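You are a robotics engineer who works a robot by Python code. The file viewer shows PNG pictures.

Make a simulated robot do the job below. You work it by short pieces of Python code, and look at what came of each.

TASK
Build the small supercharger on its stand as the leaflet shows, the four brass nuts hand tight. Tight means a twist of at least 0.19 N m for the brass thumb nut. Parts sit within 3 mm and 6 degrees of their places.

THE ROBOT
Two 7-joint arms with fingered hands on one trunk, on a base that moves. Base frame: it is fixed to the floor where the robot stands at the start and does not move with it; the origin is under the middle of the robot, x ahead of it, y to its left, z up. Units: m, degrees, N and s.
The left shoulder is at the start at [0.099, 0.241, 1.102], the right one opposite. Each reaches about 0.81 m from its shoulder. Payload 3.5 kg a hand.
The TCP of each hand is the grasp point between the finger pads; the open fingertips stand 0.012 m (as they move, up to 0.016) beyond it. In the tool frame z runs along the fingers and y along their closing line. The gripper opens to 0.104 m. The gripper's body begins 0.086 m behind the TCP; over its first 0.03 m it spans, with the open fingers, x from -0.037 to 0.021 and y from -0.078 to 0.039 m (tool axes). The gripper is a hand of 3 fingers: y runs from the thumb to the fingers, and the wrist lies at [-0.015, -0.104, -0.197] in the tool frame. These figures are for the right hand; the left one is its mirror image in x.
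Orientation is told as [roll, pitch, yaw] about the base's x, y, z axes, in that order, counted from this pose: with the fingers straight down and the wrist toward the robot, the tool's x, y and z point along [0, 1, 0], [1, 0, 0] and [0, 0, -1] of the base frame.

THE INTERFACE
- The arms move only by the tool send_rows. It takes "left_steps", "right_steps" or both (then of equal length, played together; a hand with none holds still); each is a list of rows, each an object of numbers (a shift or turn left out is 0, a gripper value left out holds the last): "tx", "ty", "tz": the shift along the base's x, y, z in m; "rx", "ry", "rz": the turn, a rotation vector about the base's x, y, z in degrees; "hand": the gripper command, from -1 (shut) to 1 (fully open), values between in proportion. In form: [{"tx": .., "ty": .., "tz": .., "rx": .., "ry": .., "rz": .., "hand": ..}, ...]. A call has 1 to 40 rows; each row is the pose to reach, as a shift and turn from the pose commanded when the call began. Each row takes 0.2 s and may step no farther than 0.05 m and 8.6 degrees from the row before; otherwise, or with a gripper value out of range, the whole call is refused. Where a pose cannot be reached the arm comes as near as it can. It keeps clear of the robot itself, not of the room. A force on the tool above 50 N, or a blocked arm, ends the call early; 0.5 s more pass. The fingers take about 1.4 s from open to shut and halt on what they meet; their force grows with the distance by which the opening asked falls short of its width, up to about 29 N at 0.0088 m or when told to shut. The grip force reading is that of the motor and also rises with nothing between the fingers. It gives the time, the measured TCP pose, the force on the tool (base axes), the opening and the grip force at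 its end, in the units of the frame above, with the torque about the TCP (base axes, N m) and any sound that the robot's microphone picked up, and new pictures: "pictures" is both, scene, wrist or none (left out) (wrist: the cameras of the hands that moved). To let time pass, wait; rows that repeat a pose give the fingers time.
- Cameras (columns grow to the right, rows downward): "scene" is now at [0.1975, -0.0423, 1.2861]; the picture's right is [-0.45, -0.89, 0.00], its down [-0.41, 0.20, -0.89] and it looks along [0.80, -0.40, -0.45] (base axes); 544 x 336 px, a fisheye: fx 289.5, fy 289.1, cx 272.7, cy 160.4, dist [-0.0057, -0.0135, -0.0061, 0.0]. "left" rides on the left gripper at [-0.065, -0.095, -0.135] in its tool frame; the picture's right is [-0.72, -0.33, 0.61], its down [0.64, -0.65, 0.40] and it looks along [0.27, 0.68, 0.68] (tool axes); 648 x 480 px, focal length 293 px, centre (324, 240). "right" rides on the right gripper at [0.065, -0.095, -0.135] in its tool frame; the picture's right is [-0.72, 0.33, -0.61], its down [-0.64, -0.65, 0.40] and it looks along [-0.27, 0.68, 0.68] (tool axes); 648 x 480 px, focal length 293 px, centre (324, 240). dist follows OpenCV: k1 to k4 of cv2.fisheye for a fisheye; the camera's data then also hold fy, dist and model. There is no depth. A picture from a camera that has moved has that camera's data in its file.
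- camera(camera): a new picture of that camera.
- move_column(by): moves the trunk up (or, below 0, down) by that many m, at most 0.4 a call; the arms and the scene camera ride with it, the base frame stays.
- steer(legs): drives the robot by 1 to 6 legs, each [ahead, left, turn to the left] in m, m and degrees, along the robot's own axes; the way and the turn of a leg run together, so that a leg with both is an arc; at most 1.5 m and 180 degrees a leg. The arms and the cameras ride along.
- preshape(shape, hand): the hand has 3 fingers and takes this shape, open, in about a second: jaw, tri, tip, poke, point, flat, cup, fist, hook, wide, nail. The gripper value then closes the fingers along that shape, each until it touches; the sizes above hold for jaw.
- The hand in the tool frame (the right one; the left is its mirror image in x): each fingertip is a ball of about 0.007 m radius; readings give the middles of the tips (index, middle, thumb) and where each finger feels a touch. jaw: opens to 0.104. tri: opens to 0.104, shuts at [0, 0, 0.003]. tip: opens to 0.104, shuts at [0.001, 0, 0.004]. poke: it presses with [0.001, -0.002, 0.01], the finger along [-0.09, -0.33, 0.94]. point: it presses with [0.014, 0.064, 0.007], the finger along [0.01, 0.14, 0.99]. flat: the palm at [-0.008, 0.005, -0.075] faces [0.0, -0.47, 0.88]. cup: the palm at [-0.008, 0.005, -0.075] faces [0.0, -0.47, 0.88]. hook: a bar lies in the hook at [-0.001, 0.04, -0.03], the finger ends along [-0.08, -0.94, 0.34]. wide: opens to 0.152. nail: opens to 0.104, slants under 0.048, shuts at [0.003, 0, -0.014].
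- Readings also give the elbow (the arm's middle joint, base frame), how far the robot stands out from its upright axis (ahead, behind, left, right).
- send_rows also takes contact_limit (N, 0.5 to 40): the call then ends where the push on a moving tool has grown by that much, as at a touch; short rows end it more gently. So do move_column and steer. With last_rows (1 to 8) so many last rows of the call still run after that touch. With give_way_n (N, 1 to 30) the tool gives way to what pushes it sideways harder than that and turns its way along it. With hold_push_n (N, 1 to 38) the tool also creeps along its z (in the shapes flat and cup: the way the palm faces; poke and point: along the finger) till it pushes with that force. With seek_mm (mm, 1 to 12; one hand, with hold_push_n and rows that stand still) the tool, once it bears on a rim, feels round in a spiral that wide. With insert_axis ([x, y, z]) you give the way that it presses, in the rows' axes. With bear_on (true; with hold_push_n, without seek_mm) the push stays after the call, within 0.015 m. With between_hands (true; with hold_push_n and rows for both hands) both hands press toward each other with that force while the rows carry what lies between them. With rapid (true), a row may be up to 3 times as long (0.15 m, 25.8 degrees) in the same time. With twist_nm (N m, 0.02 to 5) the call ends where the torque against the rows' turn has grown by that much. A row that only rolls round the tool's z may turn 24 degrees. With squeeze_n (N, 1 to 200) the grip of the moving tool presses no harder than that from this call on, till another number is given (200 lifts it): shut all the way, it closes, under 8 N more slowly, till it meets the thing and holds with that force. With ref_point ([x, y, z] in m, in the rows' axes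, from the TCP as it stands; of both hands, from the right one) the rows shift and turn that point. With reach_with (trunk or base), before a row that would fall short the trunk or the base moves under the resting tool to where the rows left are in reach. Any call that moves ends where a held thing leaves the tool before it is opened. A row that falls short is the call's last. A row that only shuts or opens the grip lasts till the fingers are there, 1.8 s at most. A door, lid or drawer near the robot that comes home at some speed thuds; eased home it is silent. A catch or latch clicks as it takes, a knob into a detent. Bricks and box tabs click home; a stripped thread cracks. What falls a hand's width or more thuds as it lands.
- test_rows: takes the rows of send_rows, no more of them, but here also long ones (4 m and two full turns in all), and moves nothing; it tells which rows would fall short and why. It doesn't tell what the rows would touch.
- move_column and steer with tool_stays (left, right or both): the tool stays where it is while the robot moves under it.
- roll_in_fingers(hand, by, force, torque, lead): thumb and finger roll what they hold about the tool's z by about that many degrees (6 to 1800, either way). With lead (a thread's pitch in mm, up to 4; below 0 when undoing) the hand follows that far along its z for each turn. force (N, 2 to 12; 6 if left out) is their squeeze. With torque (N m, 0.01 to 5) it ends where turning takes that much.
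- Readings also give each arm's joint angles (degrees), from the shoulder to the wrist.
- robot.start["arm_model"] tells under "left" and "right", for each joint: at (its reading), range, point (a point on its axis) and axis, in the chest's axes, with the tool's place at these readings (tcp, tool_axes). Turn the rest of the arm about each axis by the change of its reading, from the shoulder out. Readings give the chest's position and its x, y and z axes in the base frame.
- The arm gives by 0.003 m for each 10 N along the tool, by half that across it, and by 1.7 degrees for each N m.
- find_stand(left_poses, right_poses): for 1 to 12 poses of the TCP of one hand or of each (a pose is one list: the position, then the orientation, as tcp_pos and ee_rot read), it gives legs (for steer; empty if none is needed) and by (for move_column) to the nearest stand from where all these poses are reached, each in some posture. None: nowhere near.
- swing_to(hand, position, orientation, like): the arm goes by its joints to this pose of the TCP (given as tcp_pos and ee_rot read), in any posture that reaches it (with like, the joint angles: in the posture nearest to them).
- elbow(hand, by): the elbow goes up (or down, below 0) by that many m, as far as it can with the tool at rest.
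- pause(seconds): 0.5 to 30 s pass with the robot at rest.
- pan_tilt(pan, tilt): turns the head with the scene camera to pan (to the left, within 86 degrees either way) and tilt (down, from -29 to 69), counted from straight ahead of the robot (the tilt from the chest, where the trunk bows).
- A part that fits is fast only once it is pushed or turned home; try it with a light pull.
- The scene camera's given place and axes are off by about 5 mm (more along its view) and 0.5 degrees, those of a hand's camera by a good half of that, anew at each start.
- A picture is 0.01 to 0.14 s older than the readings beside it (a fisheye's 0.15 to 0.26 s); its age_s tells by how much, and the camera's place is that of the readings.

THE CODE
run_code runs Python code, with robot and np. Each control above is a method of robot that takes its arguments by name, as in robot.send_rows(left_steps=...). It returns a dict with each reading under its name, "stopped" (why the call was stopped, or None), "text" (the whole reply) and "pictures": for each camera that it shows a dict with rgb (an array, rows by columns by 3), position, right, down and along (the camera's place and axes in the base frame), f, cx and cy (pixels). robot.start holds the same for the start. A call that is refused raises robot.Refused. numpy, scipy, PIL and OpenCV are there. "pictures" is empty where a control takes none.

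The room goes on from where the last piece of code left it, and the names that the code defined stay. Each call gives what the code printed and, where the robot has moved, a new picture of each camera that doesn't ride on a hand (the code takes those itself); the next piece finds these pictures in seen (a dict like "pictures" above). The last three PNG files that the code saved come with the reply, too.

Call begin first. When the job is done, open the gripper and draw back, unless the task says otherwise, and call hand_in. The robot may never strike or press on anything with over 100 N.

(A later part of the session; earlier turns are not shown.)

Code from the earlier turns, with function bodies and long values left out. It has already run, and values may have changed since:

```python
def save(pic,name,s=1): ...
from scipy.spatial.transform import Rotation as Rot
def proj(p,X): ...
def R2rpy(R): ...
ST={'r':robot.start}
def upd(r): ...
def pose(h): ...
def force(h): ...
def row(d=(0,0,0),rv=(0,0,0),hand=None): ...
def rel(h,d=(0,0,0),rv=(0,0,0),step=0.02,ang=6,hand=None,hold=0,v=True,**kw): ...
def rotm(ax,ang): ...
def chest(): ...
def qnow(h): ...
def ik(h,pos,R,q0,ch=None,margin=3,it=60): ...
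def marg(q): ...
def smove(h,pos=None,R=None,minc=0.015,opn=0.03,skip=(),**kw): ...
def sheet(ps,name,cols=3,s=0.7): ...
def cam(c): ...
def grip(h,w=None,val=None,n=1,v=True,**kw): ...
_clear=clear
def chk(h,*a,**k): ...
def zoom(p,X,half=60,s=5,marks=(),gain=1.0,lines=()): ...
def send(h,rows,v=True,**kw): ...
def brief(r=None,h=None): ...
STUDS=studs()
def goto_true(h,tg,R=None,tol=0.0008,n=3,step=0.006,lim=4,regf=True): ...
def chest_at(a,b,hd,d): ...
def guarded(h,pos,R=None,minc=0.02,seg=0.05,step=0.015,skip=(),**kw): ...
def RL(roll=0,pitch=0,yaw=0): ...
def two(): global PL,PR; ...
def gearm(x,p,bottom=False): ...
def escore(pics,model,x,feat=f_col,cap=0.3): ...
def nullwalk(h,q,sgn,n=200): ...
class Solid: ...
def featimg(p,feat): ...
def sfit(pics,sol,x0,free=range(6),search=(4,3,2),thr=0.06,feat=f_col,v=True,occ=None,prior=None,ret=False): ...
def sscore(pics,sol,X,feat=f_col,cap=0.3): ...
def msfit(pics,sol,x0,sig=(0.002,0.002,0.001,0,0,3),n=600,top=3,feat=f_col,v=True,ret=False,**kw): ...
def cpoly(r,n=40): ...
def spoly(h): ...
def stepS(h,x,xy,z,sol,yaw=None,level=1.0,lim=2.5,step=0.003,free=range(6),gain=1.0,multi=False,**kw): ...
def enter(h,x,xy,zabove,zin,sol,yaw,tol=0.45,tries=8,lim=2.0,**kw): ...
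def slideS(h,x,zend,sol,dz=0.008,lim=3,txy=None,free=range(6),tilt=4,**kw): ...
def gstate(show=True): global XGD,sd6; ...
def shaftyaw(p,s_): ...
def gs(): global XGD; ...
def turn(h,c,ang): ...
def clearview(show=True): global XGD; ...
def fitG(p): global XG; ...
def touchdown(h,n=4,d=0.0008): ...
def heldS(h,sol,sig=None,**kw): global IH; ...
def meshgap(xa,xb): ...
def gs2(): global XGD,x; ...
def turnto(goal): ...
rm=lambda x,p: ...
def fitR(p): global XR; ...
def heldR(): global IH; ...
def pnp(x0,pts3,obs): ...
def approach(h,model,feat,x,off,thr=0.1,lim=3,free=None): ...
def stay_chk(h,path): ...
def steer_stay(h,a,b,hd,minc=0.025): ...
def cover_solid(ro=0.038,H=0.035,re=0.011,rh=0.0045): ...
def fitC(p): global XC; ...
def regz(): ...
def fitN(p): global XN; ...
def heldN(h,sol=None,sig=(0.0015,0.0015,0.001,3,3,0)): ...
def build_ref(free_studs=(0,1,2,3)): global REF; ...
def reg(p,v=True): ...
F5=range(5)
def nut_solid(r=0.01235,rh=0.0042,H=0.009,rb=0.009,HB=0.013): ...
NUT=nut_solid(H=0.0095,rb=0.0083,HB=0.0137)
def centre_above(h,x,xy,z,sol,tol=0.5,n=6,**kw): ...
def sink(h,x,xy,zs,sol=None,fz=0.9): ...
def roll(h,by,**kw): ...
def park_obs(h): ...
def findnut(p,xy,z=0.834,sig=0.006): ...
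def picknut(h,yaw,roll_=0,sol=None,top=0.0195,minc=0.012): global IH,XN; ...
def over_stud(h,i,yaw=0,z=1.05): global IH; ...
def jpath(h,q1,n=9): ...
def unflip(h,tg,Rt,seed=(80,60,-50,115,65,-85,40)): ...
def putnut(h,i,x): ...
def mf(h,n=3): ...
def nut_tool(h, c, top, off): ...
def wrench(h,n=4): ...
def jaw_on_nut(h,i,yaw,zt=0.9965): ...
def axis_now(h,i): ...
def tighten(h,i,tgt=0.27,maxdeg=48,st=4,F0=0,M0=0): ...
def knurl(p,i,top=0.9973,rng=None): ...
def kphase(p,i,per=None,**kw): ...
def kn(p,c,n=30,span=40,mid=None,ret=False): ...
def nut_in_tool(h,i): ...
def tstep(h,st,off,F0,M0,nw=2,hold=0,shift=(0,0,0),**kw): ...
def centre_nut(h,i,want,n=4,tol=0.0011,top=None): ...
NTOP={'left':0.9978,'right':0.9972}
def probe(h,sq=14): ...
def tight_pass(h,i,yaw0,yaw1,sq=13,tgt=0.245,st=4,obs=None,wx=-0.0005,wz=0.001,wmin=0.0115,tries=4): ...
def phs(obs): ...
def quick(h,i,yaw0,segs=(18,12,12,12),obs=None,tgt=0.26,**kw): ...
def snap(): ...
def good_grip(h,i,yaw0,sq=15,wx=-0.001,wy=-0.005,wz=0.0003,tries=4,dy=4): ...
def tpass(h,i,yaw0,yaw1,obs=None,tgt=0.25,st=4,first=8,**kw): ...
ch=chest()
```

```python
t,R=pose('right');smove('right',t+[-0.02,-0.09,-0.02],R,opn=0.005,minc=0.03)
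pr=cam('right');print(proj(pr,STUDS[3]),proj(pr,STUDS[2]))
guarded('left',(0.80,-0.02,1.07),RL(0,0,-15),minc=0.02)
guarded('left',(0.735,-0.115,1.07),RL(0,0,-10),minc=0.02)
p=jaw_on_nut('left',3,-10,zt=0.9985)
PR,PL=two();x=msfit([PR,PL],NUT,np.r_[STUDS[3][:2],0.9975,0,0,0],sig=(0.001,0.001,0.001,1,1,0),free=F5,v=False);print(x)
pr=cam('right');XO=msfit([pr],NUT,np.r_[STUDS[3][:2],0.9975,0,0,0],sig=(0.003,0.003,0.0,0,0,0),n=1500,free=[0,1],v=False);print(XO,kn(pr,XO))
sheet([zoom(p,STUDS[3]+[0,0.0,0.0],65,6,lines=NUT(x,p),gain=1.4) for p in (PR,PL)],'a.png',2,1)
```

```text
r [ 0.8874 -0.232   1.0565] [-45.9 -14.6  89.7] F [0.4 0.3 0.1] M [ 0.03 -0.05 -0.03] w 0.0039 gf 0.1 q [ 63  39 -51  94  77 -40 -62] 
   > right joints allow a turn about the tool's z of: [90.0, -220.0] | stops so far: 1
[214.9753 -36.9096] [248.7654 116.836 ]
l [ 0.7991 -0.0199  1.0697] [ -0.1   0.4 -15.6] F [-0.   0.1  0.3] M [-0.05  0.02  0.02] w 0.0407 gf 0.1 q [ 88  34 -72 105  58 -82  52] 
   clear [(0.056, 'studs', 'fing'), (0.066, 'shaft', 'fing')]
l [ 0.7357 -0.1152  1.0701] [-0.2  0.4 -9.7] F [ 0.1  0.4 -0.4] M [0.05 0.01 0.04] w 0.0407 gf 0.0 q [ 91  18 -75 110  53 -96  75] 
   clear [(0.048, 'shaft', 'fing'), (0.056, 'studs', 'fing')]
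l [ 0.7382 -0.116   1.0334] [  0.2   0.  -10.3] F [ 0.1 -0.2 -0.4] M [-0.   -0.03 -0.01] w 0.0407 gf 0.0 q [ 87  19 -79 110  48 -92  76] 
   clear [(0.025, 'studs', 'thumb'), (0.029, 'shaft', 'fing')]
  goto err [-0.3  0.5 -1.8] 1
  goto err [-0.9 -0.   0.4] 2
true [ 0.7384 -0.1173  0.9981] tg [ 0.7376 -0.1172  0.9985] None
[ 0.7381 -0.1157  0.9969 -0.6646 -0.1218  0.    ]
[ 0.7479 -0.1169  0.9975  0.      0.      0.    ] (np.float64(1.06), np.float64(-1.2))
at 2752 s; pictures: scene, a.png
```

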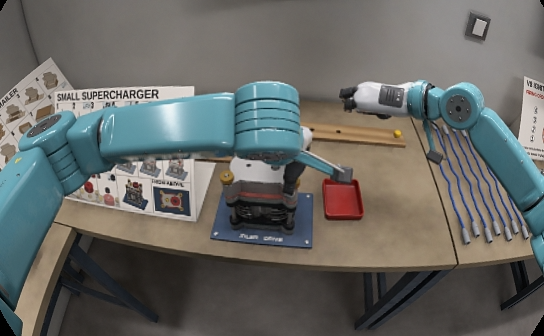

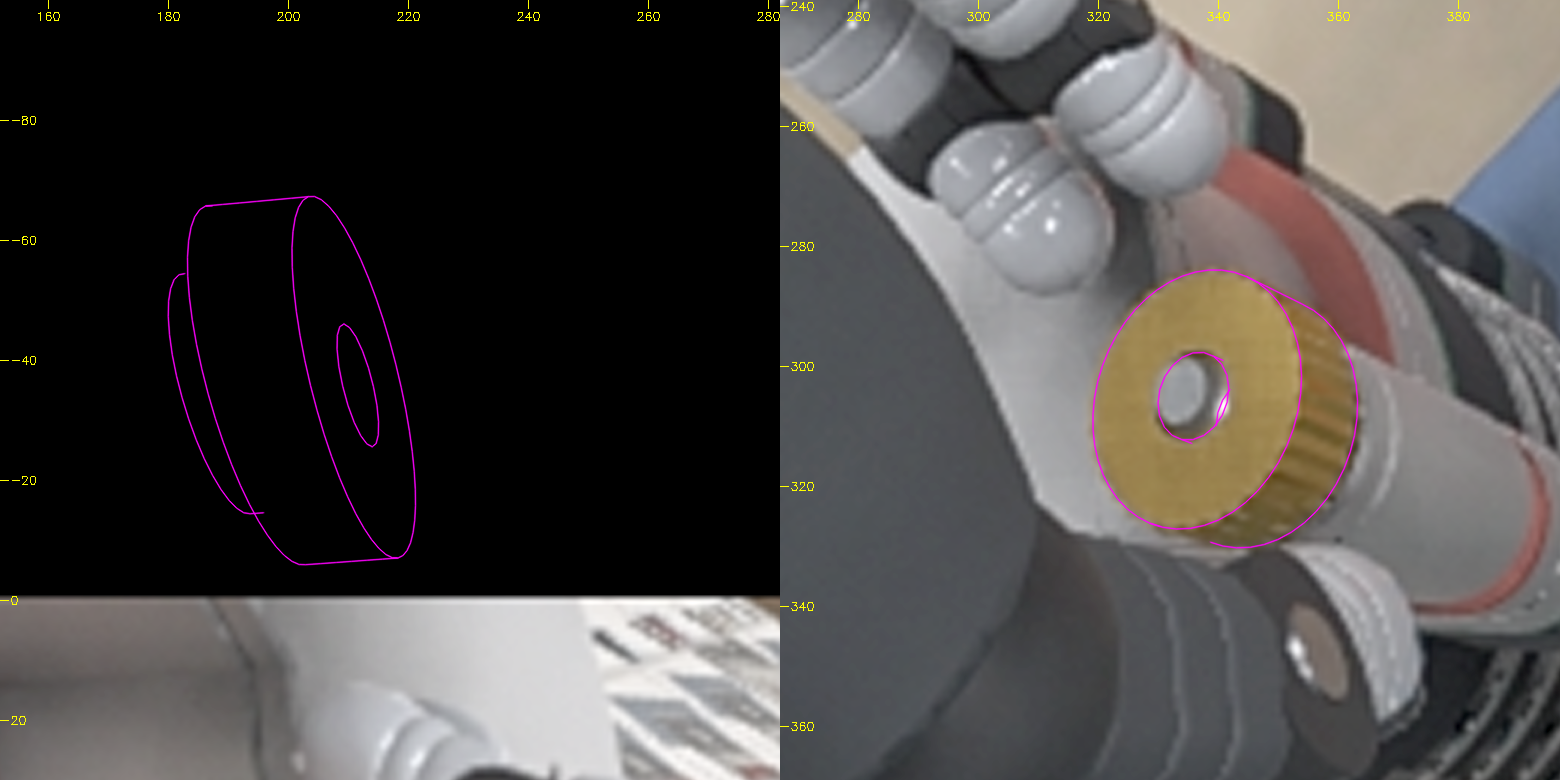

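```python
t,R=pose('right');Rn=rotm([0,0,1],np.radians(8))@R
w=chk('right',t+[-0.05,0.0,0.0],Rn,0.005);print(w)
smove('right',t+[-0.05,0.0,0.0],Rn,opn=0.005,minc=0.03)
pr=cam('right');print(proj(pr,STUDS[3]))
for yaw in (-5,-35,-65):print(chk('left',None,RL(0,0,yaw),0.02,('studs',)))
XO=msfit([pr],NUT,np.r_[STUDS[3][:2],0.9975,0,0,0],sig=(0.003,0.003,0.0,0,0,0),n=1500,free=[0,1],v=False);print(XO,kn(pr,XO))
save(zoom(pr,STUDS[3],65,6,lines=NUT(XO,pr),gain=1.4),'a.png')
```

```text
((0.075, 'other', 'fing'), 0.0001, array([ 59.,  45., -49., 103.,  87., -42., -69.]))
r [ 0.8371 -0.2338  1.0569] [-46.1 -14.4  97.6] F [-0.2 -0.4 -0.5] M [ 0.03 -0.03  0.  ] w 0.0039 gf 0.0 q [ 59  45 -49 102  87 -42 -70] 
   > right joints allow a turn about the tool's z of: [100.0, -190.0] | stops so far: 1
[248.5477  87.0226]
((0.028, 'shaft', 'fing'), 0.0001, array([ 83.,  17., -82., 108.,  43., -93.,  81.]))
((0.034, 'shaft', 'fing'), 0.0001, array([ 84.,  25., -81., 109.,  53., -71.,  50.]))
((0.033, 'shaft', 'fing'), 0.0001, array([ 85.,  28., -81., 100.,  76., -59.,   7.]))
[ 0.7376 -0.1147  0.9975  0.      0.      0.    ] (np.float64(1.59), np.float64(4.3))
at 2753 s; pictures: scene, a.png
```

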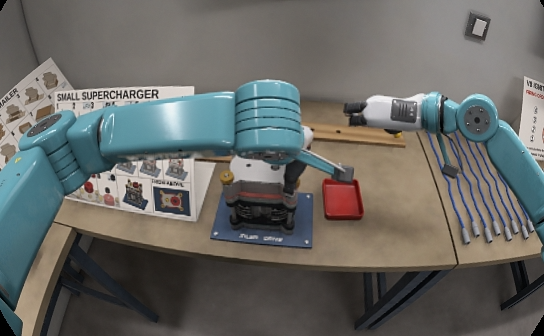

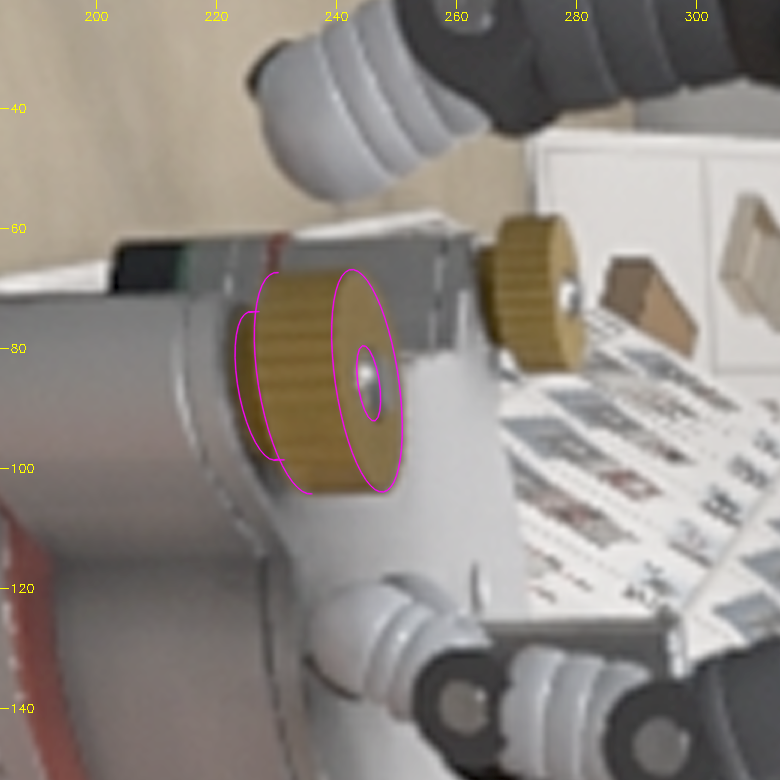

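```python
p=cam('left');pq=reg(p,v=False);print((p['position']-pq['position'])*1000)
NTOP['left']=0.9972+(p['position']-pq['position'])[2]
for j in range(3):
    res=tpass('left',3,(-8,-12,-5)[j],-68,obs='right',sq=17,wx=-0.0005,wy=-0.005,wz=0.0005)
    if res=='TIGHT':break
```

```text
[2.1168 0.042  0.4012]
  in tool [ 3.  -1.4  2.1]
  in tool [-0.9 -4.9 -0.2]
grip -8 0.013 16.9 [ 0.0102  0.0078 -0.022 ]
-1.7 (1.26)
-17.9 [ 0.7432 -0.1177  0.9987] Mz -0.015 0.035 [ 2.2 -1.9  1.4] 0.0121 17.4 [[-6.2, 9.6], [11.3, 8.3], [0.0, -22.5]] 5.5 (1.86)
-22.0 [ 0.7427 -0.1191  0.9968] Mz 0.048 0.023 [ 0.3 -2.1 -1.2] 0.012 16.9 [[-6.7, 9.1], [11.3, 8.3], [0.8, -22.3]] 0.9 (0.72)
-26.2 [ 0.7423 -0.1196  0.9968] Mz 0.009 0.031 [ 3.4 -1.5  0.4] 0.0116 17.3 [[-6.7, 9.1], [10.7, 9.0], [0.8, -22.3]] -4.4 (0.97)
-30.0 [ 0.7429 -0.119   0.9976] Mz 0.041 -0.038 [ 1.7 -3.4 -0.2] 0.0116 16.8 [[-2.9, 9.1], [11.3, 9.6], [0.6, -22.3]] -3.4 (0.38)
-33.8 [ 0.7409 -0.1205  0.9983] Mz -0.009 -0.008 [-5.  -1.7 -0.2] 0.0105 17.3 [[-10.2, 1.8], [10.5, 8.1], [4.3, -16.5]] 1.3 (1.31)
-38.3 [ 0.7394 -0.1204  0.9982] Mz 0.007 -0.014 [-2.8 -2.3 -1. ] 0.0052 16.9 [[-8.4, 2.7], [11.7, 6.7], [1.9, -17.2]] 3.4 (0.09)
slip/force -5.2 (1.46)
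  in tool [ 1.5 -2.8  2.4]
  in tool [-0.  -2.9 -1.5]
  in tool [-2.8 -4.3 -1. ]
  in tool [ 0.8 -6.2  2.4]
grip -12 0.0131 11.9 [ 0.0106  0.0066 -0.0224]
4.3 (1.46)
-19.7 [ 0.7432 -0.1186  0.9997] Mz 0.041 0.043 [-2.1  2.8 -0.4] 0.0116 13.8 [[-6.0, 8.6], [10.2, 7.0], [0.6, -22.4]] -2.6 (0.86)
-23.6 [ 0.7436 -0.1188  1.0007] Mz 0.028 0.001 [-1.4  2.3 -1. ] 0.0118 17.3 [[-6.0, 8.6], [11.5, 7.0], [0.6, -22.4]] -5.9 (1.28)
-27.8 [ 0.7434 -0.1189  1.0007] Mz 0.032 0.016 [-3.5  2.4  0.2] 0.0118 17.4 [[-6.0, 10.0], [10.7, 7.4], [0.6, -22.4]] 4.1 (1.09)
-31.5 [ 0.7434 -0.1191  1.0007] Mz 0.014 0.024 [-3.6  2.3 -0.5] 0.0119 16.9 [[-6.0, 10.0], [10.7, 7.4], [0.6, -22.4]] -3.5 (0.68)
-35.7 [ 0.7433 -0.1192  1.0007] Mz -0.004 0.012 [-5.2  0.1 -0.8] 0.0119 17.1 [[-6.0, 10.0], [10.7, 7.4], [-1.0, -22.1]] -3.8 (0.52)
-39.6 [ 0.743  -0.1204  1.0003] Mz 0.061 -0.009 [-5.  -0.2 -0.4] 0.0115 17.1 [[-5.4, 10.5], [10.7, 7.4], [0.6, -22.4]] 3.4 (0.81)
-43.7 [ 0.7426 -0.1208  1.0001] Mz 0.025 0.015 [-3.4  0.1 -0.2] 0.0115 17.0 [[-5.4, 10.5], [10.7, 7.4], [0.0, -21.2]] -1.7 (0.89)
-47.3 [ 0.7416 -0.1216  0.9996] Mz 0.042 0.058 [-3.3  1.3 -0.2] 0.0115 17.3 [[-5.4, 10.5], [10.7, 7.4], [0.7, -22.1]] 5.7 (0.87)
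-51.6 [ 0.7413 -0.1217  0.9996] Mz 0.034 0.078 [-4.7 -0.4  1.2] 0.0115 17.4 [[-5.4, 10.5], [11.0, 8.3], [0.6, -21.0]] 1.4 (0.6)
-55.6 [ 0.7415 -0.121   0.9997] Mz 0.092 0.063 [-3.  -0.6  0.4] 0.0115 17.2 [[-5.4, 10.5], [11.0, 8.3], [0.6, -21.0]] -5.8 (1.32)
-59.5 [ 0.7414 -0.1212  0.9998] Mz 0.106 0.074 [-3.9  1.6 -0.1] 0.0114 17.0 [[-5.4, 10.5], [11.0, 8.3], [0.3, -21.0]] 1.5 (0.94)
-63.6 [ 0.741  -0.121   0.9999] Mz 0.046 0.104 [-2.9 -0.3 -1. ] 0.0114 17.0 [[-5.4, 10.5], [11.0, 8.3], [0.3, -21.0]] -2.7 (0.59)
-67.5 [ 0.7396 -0.12    0.9992] Mz 0.066 0.102 [-3.2 -0.2 -0.2] 0.0114 16.3 [[-5.4, 10.5], [11.0, 8.3], [0.3, -21.0]] 3.8 (0.12)
end -6.0 (1.46)
  in tool [ 0.2 -5.6  2. ]
  in tool [ 0.1 -5.2  1.6]
grip -5 0.0139 11.9 [ 0.0116  0.0088 -0.0211]
3.0 (1.39)
-12.9 [ 0.7443 -0.1171  0.9989] Mz -0.017 0.043 [-2.4  0.1  0.9] 0.012 17.4 [[-5.3, 10.8], [11.3, 5.8], [-0.4, -21.3]] 1.7 (1.14)
-17.0 [ 0.7438 -0.117   0.9992] Mz 0.087 0.056 [ 1.1 -0.3  0.3] 0.0115 16.9 [[-5.3, 11.3], [11.3, 5.8], [-0.4, -20.7]] 2.2 (2.13)
-21.0 [ 0.7417 -0.1176  0.9982] Mz 0.032 -0.016 [-0.3 -0.1  1.4] 0.0109 17.5 [[-6.9, 11.8], [11.4, 7.4], [-1.7, -20.8]] 1.5 (1.12)
-24.9 [ 0.7413 -0.1162  0.9992] Mz 0.077 0.078 [0.5 0.6 1. ] 0.0107 17.2 [[-7.9, 11.8], [11.6, 6.6], [-2.3, -20.5]] 1.3 (1.15)
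-28.9 [ 0.7413 -0.1166  0.9992] Mz 0.112 0.079 [-1.7  2.3  0. ] 0.0107 16.7 [[-7.9, 11.8], [11.6, 6.6], [-2.3, -20.5]] -0.4 (0.25)
-32.9 [ 0.7412 -0.1166  0.9993] Mz 0.084 0.045 [-0.1 -0.   0.6] 0.0108 17.2 [[-7.9, 11.8], [11.6, 6.6], [-2.3, -20.5]] -4.6 (0.26)
-37.1 [ 0.7414 -0.1166  0.9993] Mz 0.081 0.093 [-0.2  2.7 -0.3] 0.0112 16.5 [[-5.5, 12.4], [11.6, 6.6], [-4.3, -21.0]] -5.2 (0.97)
-41.2 [ 0.7421 -0.1172  1.    ] Mz -0.036 -0.035 [-1.   0.9  2. ] 0.0079 17.1 [[-5.7, 12.2], [12.3, 5.2], [-3.3, -20.7]] 3.4 (0.14)
slip/force 0.0 (2.09)
at 2804 s; pictures: scene
```

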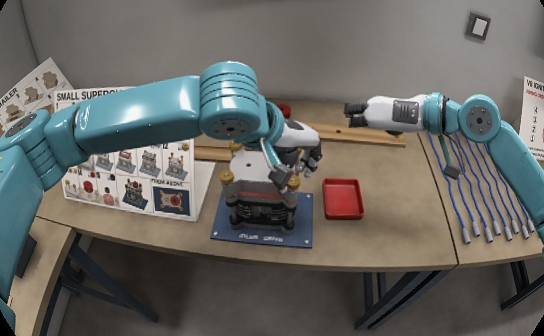

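```python
import io,contextlib
def tpass(h,i,yaw0,yaw1,obs=None,tgt=0.25,st=5,first=8,**kw):
    s=1 if h=='left' else -1
    with contextlib.redirect_stdout(io.StringIO()) as so: g=good_grip(h,i,yaw0,**kw)
    print(so.getvalue().strip().split('\n')[-2:])
    if g is None:return 'nogrip'
    F0,M0,it=g;F=force(h)-F0;Ms=[];res='end';y0=R2rpy(pose(h)[1])[2];log=[]
    if obs:log.append(phs(obs))
    for k in range(int((y0-yaw1-first)/st)+1):
        sh=np.r_[np.clip(F[:2],-4,4)*0.00005,np.clip(F[2],-3,3)*0.00012]
        with contextlib.redirect_stdout(io.StringIO()) as so: Mz,F,r=tstep(h,st if k else first,np.array([0.0005*s,-0.004,0]),F0,M0,nw=1,shift=sh,ang=5)
        Ms.append(Mz);log.append('%d: %.2f F%.0f w%.0f %s'%(R2rpy(pose(h)[1])[2],Mz,np.linalg.norm(F),ST['r'][h+'_width']*1000,phs(obs) if obs else ''))
        if r['stopped'] or 'sound' in r['text']:print(r['text'][-300:])
        if len(Ms)>1 and np.mean(Ms[-2:])>tgt:res='TIGHT';break
        if np.linalg.norm(F)>8 or ST['r'][h+'_width']<0.009 or r['stopped'] or (len(Ms)>2 and Mz<max(Ms)-0.11):res='slip/force';break
    grip(h,0.04,v=False);print(' | '.join(log));print(res,phs(obs) if obs else '');return res
for j in range(4):
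    res=tpass('left',3,(-6,-12,-9,-15)[j],-68,obs='right',sq=18,wx=-0.0005,wy=-0.0045,wz=0.0005)
    if res=='TIGHT':break
```

```text
['in tool [-1.7 -3.9  1.1]', 'grip -6 0.0123 12.2 [ 0.0114  0.0074 -0.0232]']
-2.3 (1.78) | -13: 0.00 F4 w9 -1.9 (2.17)
slip/force -0.1 (2.3)
['  in tool [-1.  -5.8 -0.1]', 'grip -12 0.0076 17.7 [ 0.0085  0.0051 -0.025 ]']
-1.3 (1.36) | -21: 0.08 F6 w5 -1.8 (1.42)
slip/force -2.5 (2.41)
['  in tool [-2.3 -5.3  0.6]', 'grip -9 0.0118 17.5 [ 0.0092  0.0067 -0.0239]']
-3.0 (1.91) | -16: 0.03 F9 w1 -0.2 (1.86)
slip/force 0.9 (1.6)
['  in tool [-0.6 -5.4  0.9]', 'grip -15 0.0115 17.9 [ 0.009   0.0072 -0.0239]']
0.2 (0.75) | -24: 0.01 F5 w7 -0.6 (0.72)
slip/force 1.0 (1.68)
at 2842 s; pictures: scene
```

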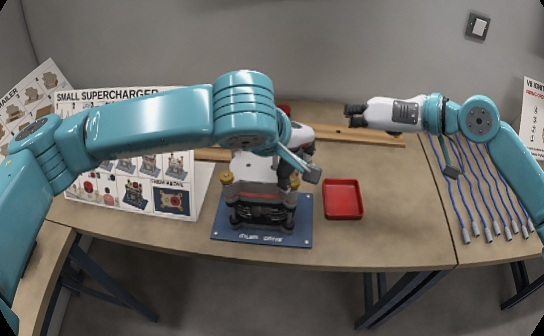

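```python
WY={'v':-0.003}
def good_grip(h,i,yaw0,sq=15,wx=-0.0005,wy=None,wz=0.0003,tries=5,dy=0):
    s=1 if h=='left' else -1
    y=R2rpy(pose(h)[1])[2]
    if abs(yaw0-y)>2:
        t,R=pose(h);rel(h,(0,0,0),Rot.from_matrix(RL(0,0,yaw0)@R.T).as_rotvec(degrees=True),ang=6,hold=1,ref_point=R@np.array([0.0,-0.003,0]),v=False,contact_limit=5)
    for tr in range(tries):
        p,x,it=centre_nut(h,i,(wx*s,WY['v'],wz),n=4,tol=0.0012)
        F0,M0=wrench(h,4)
        grip(h,val=-1,n=2,squeeze_n=10,v=False);r=send(h,[row()]*1,v=False);T=np.array(r[h+'_fingertips'])
        print('grip',tr,(it*1000).round(1),r[h+'_width'],r[h+'_finger_force'],T[:,1])
        c=((T[0,1]+T[1,1])/2+T[2,1])/2
        WY['v']+=0.4*((-0.0047-c)-(WY['v']-it[1]))
        if (T[0,1]+T[1,1])/2-T[2,1]>0.030 and 0.0005<T[0,1]-T[1,1]<0.0055 and abs(c+0.0047)<0.0013:
            grip(h,val=-1,n=1,squeeze_n=sq,v=False);return F0,M0,it
        grip(h,0.038,v=False)
    return None
for j in range(4):
    res=tpass('left',3,(-6,-12,-9,-15)[j],-68,obs='right',sq=15,st=4,first=4);print(WY)
    if res=='TIGHT':break
```

```text
['  in tool [ 0.3 -2.6 -0.5]', 'grip 1 [ 0.3 -2.6 -0.5] 0.0144 4.8 [ 0.0123  0.0106 -0.0227]']
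-0.6 (1.14) | -9: 0.05 F2 w13 -1.8 (1.18) | -13: 0.11 F1 w13 -0.6 (1.31) | -18: 0.11 F3 w13 -1.7 (1.02) | -21: 0.14 F2 w13 -2.6 (0.44) | -25: 0.10 F3 w13 -1.9 (1.7) | -29: 0.14 F3 w13 4.5 (1.7) | -34: 0.02 F21 w3 2.8 (1.87)
slip/force 2.3 (2.35)
{'v': np.float64(-0.0023976904360303586)}
['  in tool [-0.6 -4.2  0.9]', 'grip 3 [-0.6 -4.2  0.9] 0.0124 6.8 [ 0.0123  0.0085 -0.021 ]']
0.1 (1.47) | -15: 0.02 F2 w12 -0.9 (1.09) | -19: 0.09 F3 w12 -0.4 (0.81) | -23: 0.07 F2 w13 0.2 (0.83) | -27: 0.09 F4 w13 0.8 (1.11) | -31: 0.13 F3 w13 -1.6 (1.03) | -35: 0.13 F4 w13 -4.0 (0.62) | -39: 0.18 F5 w12 4.1 (1.24) | -44: 0.15 F5 w12 3.0 (1.16) | -47: 0.21 F5 w12 0.9 (0.62) | -51: 0.25 F5 w11 -1.2 (0.76) | -55: 0.27 F6 w11 -1.9 (1.7)
TIGHT 1.5 (0.95)
{'v': np.float64(-0.003123897688395555)}
at 2904 s; pictures: scene
```

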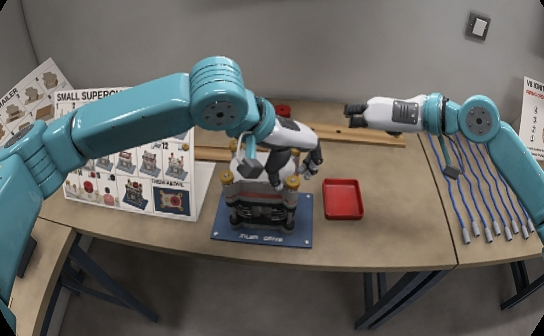

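```python
for j in range(3):
    res=tpass('left',3,(-6,-10,-14)[j],-68,obs='right',sq=16,st=4,first=4);print(WY)
    if res=='TIGHT':break
```

```text
['  in tool [ 0.8 -2.7 -0.4]', 'grip 0 [ 0.8 -2.7 -0.4] 0.0155 6.9 [ 0.0124  0.0105 -0.0208]']
-1.0 (2.52) | -11: 0.02 F4 w14 -0.5 (1.27) | -14: 0.06 F3 w14 -0.0 (1.0) | -18: 0.12 F4 w14 -0.7 (0.58) | -23: 0.09 F4 w14 -0.3 (0.8) | -26: 0.12 F5 w15 0.7 (0.81) | -30: 0.15 F6 w15 -0.3 (1.32) | -34: 0.13 F5 w11 -3.0 (1.13) | -38: 0.12 F3 w8 -3.5 (1.1)
slip/force 1.7 (1.51)
{'v': np.float64(-0.0029617017836393728)}
['in tool [-1.2 -2.2 -0.2]', 'grip 0 [-1.2 -2.2 -0.2] 0.0138 7.0 [ 0.0132  0.0095 -0.0206]']
1.2 (1.42) | -14: 0.01 F4 w11 0.4 (1.56) | -17: 0.07 F4 w11 -1.3 (1.72) | -21: 0.08 F6 w13 -1.2 (0.93) | -25: 0.13 F4 w13 -0.7 (1.52) | -29: 0.12 F4 w13 0.3 (1.17) | -33: 0.13 F3 w12 0.4 (0.87) | -37: 0.15 F6 w10 -5.4 (0.96) | -41: 0.16 F5 w9 -2.7 (1.18)
slip/force 1.4 (1.53)
{'v': np.float64(-0.0026758111926246733)}
['in tool [-0.8 -2.3  0.7]', 'grip 0 [-0.8 -2.3  0.7] 0.0166 4.1 [ 0.0131  0.01   -0.0222]']
-0.6 (1.24) | -18: 0.04 F4 w12 -1.0 (0.98) | -22: 0.09 F4 w12 -1.8 (1.33) | -26: 0.10 F4 w14 0.1 (1.34) | -30: 0.12 F5 w12 -0.2 (0.49) | -34: 0.08 F3 w11 0.2 (0.7) | -38: 0.12 F4 w8 2.4 (0.79)
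slip/force 1.8 (1.02)
{'v': np.float64(-0.002271389774018432)}
at 2952 s; pictures: scene
```

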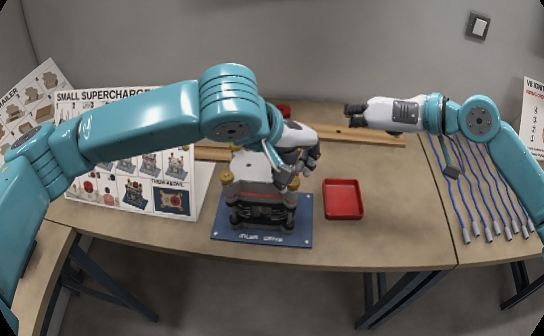

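```python
r=rel('left',(0,0,0.03),step=0.008,contact_limit=4,v=False)
t,R=pose('left');rel('left',(0,0,0),Rot.from_matrix(RL(0,0,-10)@R.T).as_rotvec(degrees=True),ang=6,hold=1,v=False)
upd(robot.preshape(shape='tip',hand='left'));grip('left',0.036)
r=rel('left',(0,0,-0.03),step=0.005,contact_limit=3,v=False)
p,x,it=centre_nut('left',3,(-0.001,-0.0005,0.0003),n=4,tol=0.001)
F0,M0=wrench('left',4);print(phs('right'))
grip('left',val=-1,n=2,squeeze_n=10);grip('left',val=-1,n=3,squeeze_n=20);print(force('left'))
pr=cam('right');pl=cam('left')
sheet([zoom(pr,XO[:3],50,7,gain=1.4),zoom(pl,x[:3],50,7,gain=1.4)],'a.png',2,1)
```

```text
w 0.0364 gf 0.0 tips [[0.0, 0.0245, 0.004], [0.009, -0.0039, -0.0466], [0.0001, -0.0255, 0.0028]] {}
  in tool [-1.  -2.7  1.5]
  in tool [ 1.4 -2.1  0.3]
  in tool [-0.4 -0.3 -0.2]
1.5 (1.55)
w 0.0205 gf 10.4 tips [[-0.0019, 0.0168, 0.0037], [0.0084, -0.002, -0.0507], [0.0011, -0.0167, 0.0026]] {'left_touch': [[-0.0014, 0.0125, 0.0038], None, [0.0005, -0.0113, 0.0016]]}
w 0.0171 gf 20.3 tips [[-0.0019, 0.0168, 0.0037], [0.0076, -0.0011, -0.056], [0.0016, -0.0145, 0.0016]] {'left_touch': [[-0.0014, 0.0115, 0.0042], None, [0.0007, -0.0098, 0.0018]]}
[1.4509 1.3946 0.5   ]
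at 2964 s; pictures: scene, a.png
```

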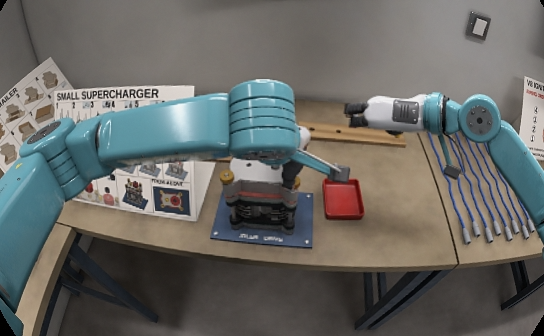

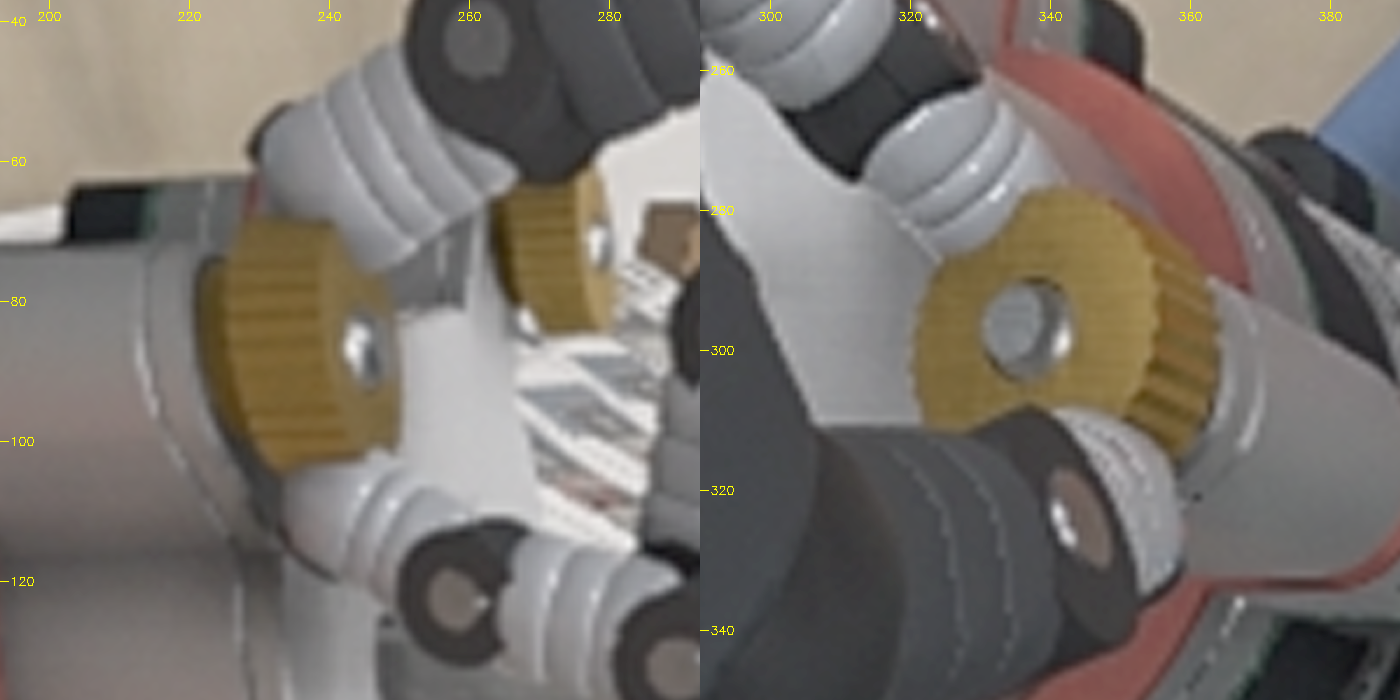

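```python
def phs2(h,obs,i):
    p=cam(h);t,R=pose(h);x=sfit([p],NUT,np.r_[(t+R@it)[:2],NTOP[h],0,0,0],free=[0,1],search=(4,3,2,1.5),v=False);d=p['position']-x[:3]
    s=1 if h=='left' else -1
    a,b=kn(p,x,span=28,mid=np.degrees(np.arctan2(d[1],d[0]))+s*30);return f'{phs(obs)} own {b} ({a})'
F=force('left')-F0
for k in range(10):
    Mz,F,r=tstep('left',4,np.array([0,0.0005,0]),F0,M0,nw=2,shift=np.r_[np.clip(F[:2],-4,4)*0.00005,0],ang=5);print(phs2('left','right',3))
    if Mz>0.27 or np.linalg.norm(F)>8 or r['left_width']<0.010:break
```

```text
-13.8 [ 0.7399 -0.1131  0.998 ] Mz 0.137 0.127 [1.  5.8 0.2] 0.0167 20.5 [[-6.9, 14.4], [8.1, -1.8], [-2.4, -14.8]] -0.9 (1.77) own 2.6 (3.19)
-17.7 [ 0.7405 -0.1107  1.0006] Mz 0.097 0.097 [1.8 5.5 2.2] 0.0198 19.6 [[-7.3, 15.8], [8.1, -1.8], [-5.9, -12.9]] -3.9 (2.15) own -0.9 (4.01)
-23.1 [ 0.7344 -0.1244  1.0044] Mz 0.042 -0.132 [ -5.5 -15.3   8.5] 0.0139 20.0 [[-1.5, 11.5], [7.5, -2.5], [-1.9, -8.0]] -4.8 (1.85) own -2.4 (3.61)
at 2969 s; pictures: scene
```

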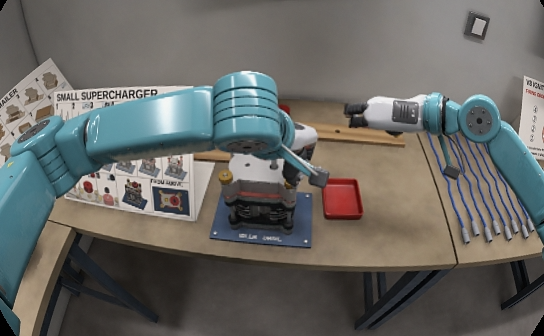

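```python
grip('left',0.04);brief(h='left')
r=rel('left',(0.005,0.009,0.0),step=0.004,v=False)
p,x,it=centre_nut('left',3,(-0.001,-0.0025,0.0003),n=3,tol=0.0015);print(phs2('left','right',3))
PR,PL=two();x=msfit([PR,PL],NUT,np.r_[STUDS[3][:2],0.9975,0,0,0],sig=(0.001,0.001,0.001,1,1,0),free=F5,v=False);print(x)
sheet([zoom(p,STUDS[3]+[0,0.0,0.0],45,9,lines=NUT(x,p),gain=1.4) for p in (PR,PL)],'a.png',2,1)
```

```text
w 0.0393 gf 0.0 tips [[-0.001, 0.0269, 0.0042], [0.0082, -0.004, -0.0476], [0.0002, -0.0289, 0.0036]] {}
l [ 0.7346 -0.1263  1.0049] [ -1.5  -0.5 -23.6] F [-1.1  0.2  0.2] M [ 0.01 -0.04 -0.03] w 0.0393 gf 0.0 q [ 82  22 -79 111  47 -81  63] 
  in tool [-10.7  -0.2  -0.3]
  in tool [-6.4 -0.1  1. ]
  in tool [-1.6 -2.1  1.2]
-4.2 (2.04) own -4.1 (2.22)
[ 0.7373 -0.116   0.9974 -0.4486  0.1853  0.    ]
at 2974 s; pictures: scene, a.png
```

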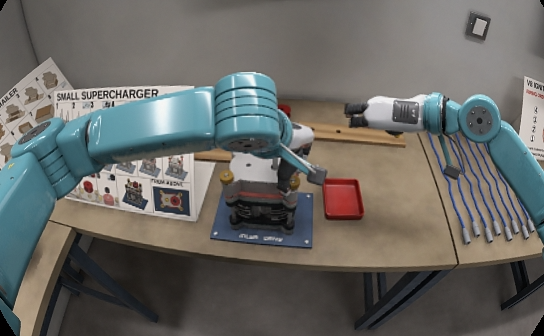

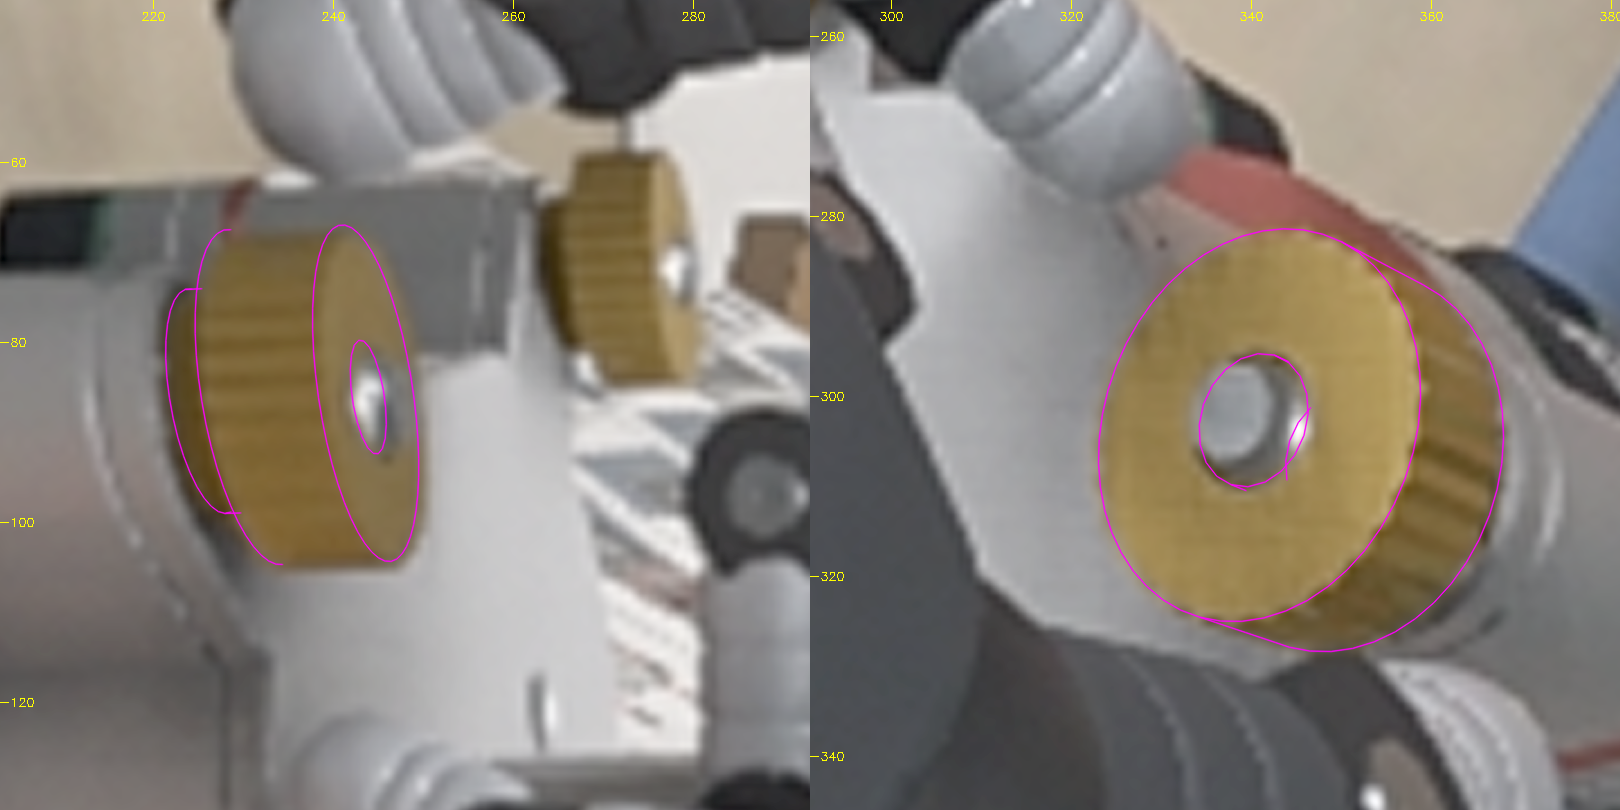

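```python
r=rel('left',(0,0,0.03),step=0.008,contact_limit=4,v=False)
t,R=pose('left');rel('left',(0,0,0),Rot.from_matrix(RL(0,0,-8)@R.T).as_rotvec(degrees=True),ang=6,hold=1,v=False)
upd(robot.preshape(shape='jaw',hand='left'));grip('left',0.04,v=False)
r=rel('left',(0,0,-0.03),step=0.005,contact_limit=3,v=False)
def good_grip(h,i,yaw0,sq=None,wa=0.007,wx=-0.0005,wz=0.0003,tries=5):
    global it
    s=1 if h=='left' else -1
    y=R2rpy(pose(h)[1])[2]
    if abs(yaw0-y)>2:
        t,R=pose(h);rel(h,(0,0,0),Rot.from_matrix(RL(0,0,yaw0)@R.T).as_rotvec(degrees=True),ang=6,hold=1,ref_point=R@np.array([0.0,-0.003,0]),v=False,contact_limit=5)
    for tr in range(tries):
        p,x,it=centre_nut(h,i,(wx*s,WY['v'],wz),n=4,tol=0.0012)
        F0,M0=wrench(h,4)
        grip(h,0.014,n=2,squeeze_n=200,v=False);r=send(h,[row()]*1,v=False);T=np.array(r[h+'_fingertips'])
        print('grip',tr,(it*1000).round(1),r[h+'_width'],r[h+'_finger_force'],T[:,1])
        c=((T[0,1]+T[1,1])/2+T[2,1])/2
        WY['v']+=0.4*((-0.0042-c)-(WY['v']-it[1]))
        if (T[0,1]+T[1,1])/2-T[2,1]>0.029 and 0.0<T[0,1]-T[1,1]<0.0055 and abs(c+0.0042)<0.0016:
            r=grip(h,wa,n=3,v=False);print(r[h+'_width'],r[h+'_finger_force']);return F0,M0,it
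        grip(h,0.038,v=False)
    return None
g=good_grip('left',3,-8);F0,M0,it=g;F=force('left')-F0
for k in range(15):
    Mz,F,r=tstep('left',4,np.array([0.0005,-0.003,0]),F0,M0,nw=1,ang=5);print(phs2('left','right',3))
    if Mz>0.29 or np.linalg.norm(F)>9:break
grip('left',0.04,v=False);print(phs2('left','right',3))
```

```text
in tool [ 0.2 -2.9 -0.2]
grip 0 [ 0.2 -2.9 -0.2] 0.0173 12.9 [ 0.0145  0.0119 -0.02  ]
0.0116 20.4
-11.9 [ 0.7411 -0.1167  1.0015] Mz 0.067 0.044 [-4.4  3.7  4.8] 0.0121 16.1 [[-6.2, 12.8], [10.4, 9.0], [0.2, -19.7]] -6.0 (1.84) own -3.3 (4.13)
-16.0 [ 0.7414 -0.1156  1.0016] Mz -0.007 0.077 [-4.7  5.1  5.6] 0.0116 15.7 [[-6.2, 12.8], [11.1, 7.7], [-2.1, -20.3]] -5.6 (1.05) own -3.1 (3.82)
-19.7 [ 0.7415 -0.1157  1.0016] Mz 0.066 0.069 [-2.6  5.4  6.4] 0.0118 15.8 [[-6.2, 12.8], [10.8, 7.9], [-2.7, -20.9]] 5.5 (1.31) own -4.1 (3.91)
-23.8 [ 0.7414 -0.116   1.0014] Mz 0.078 0.066 [-3.7  5.2  6. ] 0.0116 15.6 [[-6.2, 12.8], [10.8, 7.9], [-2.8, -21.8]] 4.1 (1.17) own -3.5 (4.32)
-27.7 [ 0.7417 -0.1167  0.9995] Mz 0.117 0.095 [-4.   5.6  5.5] 0.0115 15.2 [[-6.2, 12.8], [11.0, 9.4], [-4.3, -20.4]] 3.8 (0.88) own -4.9 (4.58)
-31.6 [ 0.7411 -0.1156  1.0002] Mz 0.110 0.104 [-2.1  4.4  4.2] 0.0115 15.5 [[-6.2, 12.8], [10.9, 9.0], [-5.4, -19.8]] 4.1 (1.03) own -3.2 (6.08)
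-35.7 [ 0.741  -0.1156  0.9999] Mz 0.136 0.065 [-3.6  1.9  2.5] 0.0117 14.9 [[-6.2, 12.8], [11.0, 7.7], [-6.2, -19.1]] 0.1 (0.39) own 6.0 (7.02)
-39.8 [ 0.7415 -0.1152  0.9997] Mz 0.122 0.007 [-4.   4.   3.7] 0.0116 15.7 [[-6.2, 12.8], [10.6, 7.8], [-7.9, -19.5]] -0.8 (1.25) own 5.9 (6.91)
-43.7 [ 0.7408 -0.1145  0.9994] Mz 0.063 -0.009 [-1.6  3.7  3.6] 0.0114 14.6 [[-6.1, 14.3], [11.8, 6.6], [-9.3, -18.5]] -5.2 (0.55) own 3.8 (7.51)
-47.4 [ 0.7426 -0.1144  0.9997] Mz 0.323 0.191 [0.4 7.  2.8] 0.0112 14.2 [[-7.2, 12.6], [10.6, 5.9], [-11.4, -18.6]] 0.2 (0.44) own 1.3 (6.37)
-51.8 [ 0.7426 -0.1167  1.0007] Mz 0.174 0.047 [-0.4  6.1  5.3] 0.0102 12.6 [[-6.4, 13.1], [12.0, 5.8], [-12.0, -18.4]] 2.8 (0.37) own 4.8 (5.49)
-55.3 [ 0.7439 -0.1164  1.0009] Mz 0.163 0.139 [0.7 6.8 8.3] 0.0098 9.3 [[-5.7, 14.2], [12.0, 5.8], [-12.4, -18.6]] 2.0 (0.95) own 5.5 (0.57)
1.7 (1.51) own 1.8 (4.67)
at 3001 s; pictures: scene
```

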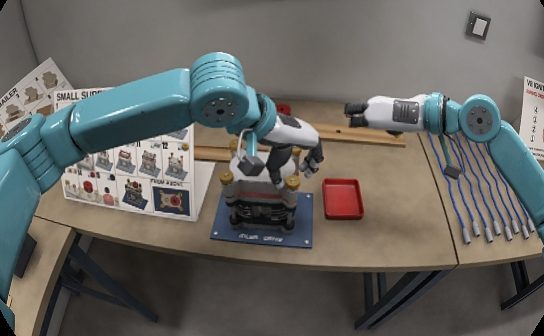

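```python
r=rel('left',(0,0,0.045),step=0.008,contact_limit=4,v=False)
t,R=pose('left');rel('left',(0,0,0),Rot.from_matrix(RL(0,0,-25)@R.T).as_rotvec(degrees=True),ang=6,hold=1,v=False)
upd(robot.preshape(shape='nail',hand='left'));grip('left',0.036,v=False)
R=RL(0,0,-25);tg=np.r_[STUDS[3][:2],0.9972]-R@np.array([-0.002,-0.001,-0.0185])
goto_true('left',tg+[0,0,0.025],R,tol=0.001,n=2,step=0.006,lim=3)
goto_true('left',tg,R,tol=0.0009,n=3,step=0.004,lim=3)
p,x,it=nut_in_tool('left',3);print(it,ST['r'].get('left_touch'),force('left'),phs2('left','right',3))
pr=cam('right');sheet([zoom(pr,XO[:3],70,5,gain=1.4),zoom(p,x[:3],70,5,gain=1.4)],'a.png',2,1)
```

```text
goto err [-0.1  0.3  1.1] 1
  goto err [0.4 0.4 0.5] 2
[-0.0024 -0.0042 -0.0199] None [0.1315 0.2504 0.2   ] 1.7 (1.59) own 1.1 (3.27)
at 3013 s; pictures: scene, a.png
```

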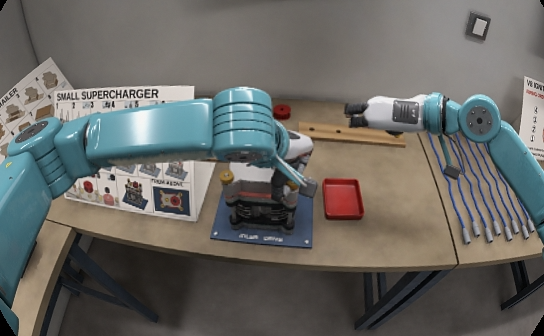

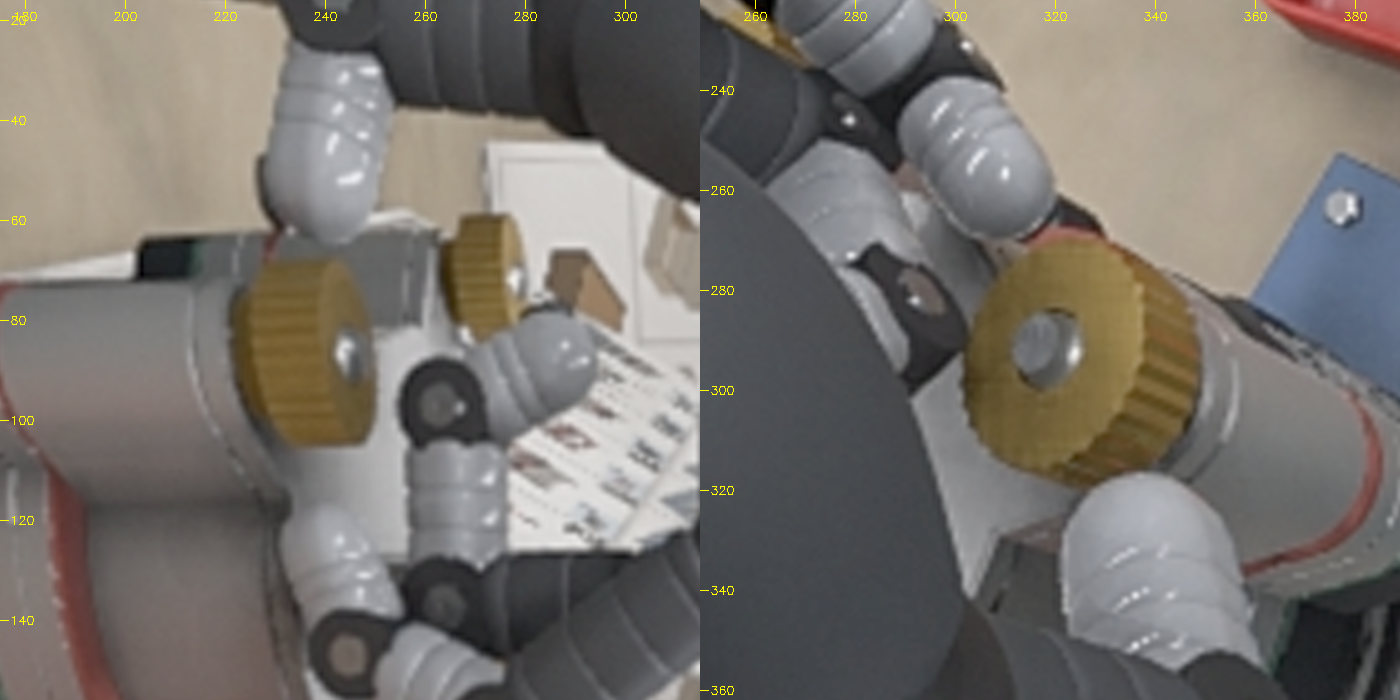

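```python
R=pose('left')[1];rel('left',R@np.array([0,-0.0025,0]),step=0.002,hold=1,v=False)
p,x,it=nut_in_tool('left',3);print(it)
for k in range(3):
    r=roll('left',10,force=12);print(phs2('left','right',3))
```

```text
[-0.0025  0.0005 -0.016 ]
l [ 0.7389 -0.1166  0.9816] [  0.   -0.2 -25.1] F [0.  0.3 1.4] M [-0.02 -0.01  0.  ] w 0.0182 gf 5.4 q [ 83  24 -84 110  46 -76  62] STOP thumb and finger are shut, and hold nothing between them
   > left_mean force: [0.33, 0.16, 1.02] | left_touch: [[-0.0025, 0.0121, -0.0117], -, -] | stops so far: 1 | fingers rolled: 0.0 | strokes: 0
-0.3 (1.73) own 1.9 (3.53)
l [ 0.7389 -0.1166  0.9816] [  0.   -0.2 -25.1] F [-1.   0.3  1.2] M [-0.06 -0.06  0.  ] w 0.0182 gf 5.7 q [ 83  24 -84 110  46 -76  62] STOP thumb and finger are shut, and hold nothing between them
   > left_touch: [[-0.0027, 0.0127, -0.0124], -, -] | stops so far: 1 | fingers rolled: 0.0 | strokes: 0
-0.0 (1.65) own 2.0 (4.0)
l [ 0.7389 -0.1166  0.9816] [  0.   -0.2 -25.1] F [-1.2 -0.1  0.8] M [-0.03  0.    0.  ] w 0.0182 gf 5.6 q [ 83  24 -84 110  46 -76  62] STOP thumb and finger are shut, and hold nothing between them
   > left_touch: [[-0.0033, 0.012, -0.0129], -, -] | stops so far: 1 | fingers rolled: 0.0 | strokes: 0
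-0.4 (1.65) own 2.0 (4.02)
at 3017 s; pictures: scene
```

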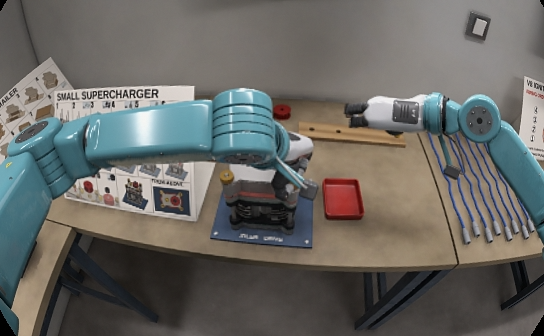

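```python
grip('left',0.034,v=False)
p,x,it=centre_nut('left',3,(-0.002,-0.0012,-0.0192),n=6,tol=0.0009);print(pose('left')[0])
for k in range(3):
    r=roll('left',10,force=12);print(phs2('left','right',3))
    if r['stopped']:break
```

```text
in tool [  0.6   0.3 -16.5]
  in tool [ -1.3  -0.6 -17.9]
  in tool [ -4.7  -0.8 -19.8]
  in tool [ -2.7  -1.2 -19.9]
[ 0.742  -0.1158  0.9777]
l [ 0.7422 -0.1159  0.9778] [  0.   -0.2 -25.1] F [-0.4 -0.2  0.3] M [ 0.03  0.02 -0.02] w 0.0258 gf 0.0 q [ 82  24 -84 110  46 -76  62] 
   > left_mean force: [-1.48, 1.71, 0.86] | stops so far: 1 | fingers rolled: 8.0 | strokes: 2
1.6 (1.27) own 1.8 (3.73)
l [ 0.7404 -0.1142  0.9773] [  0.   -0.2 -25.1] F [-3.3  1.4  0.2] M [-0.04 -0.04 -0.02] w 0.0179 gf 12.1 q [ 82  24 -84 110  46 -76  62] STOP thumb and finger are shut, and hold nothing between them
   > left_mean force: [-1.65, 2.04, 0.15] | left_touch: [[-0.0028, 0.0112, -0.0138], -, -] | stops so far: 1 | fingers rolled: 0.0 | strokes: 0
1.0 (1.75) own 2.2 (3.91)
at 3029 s; pictures: scene
```

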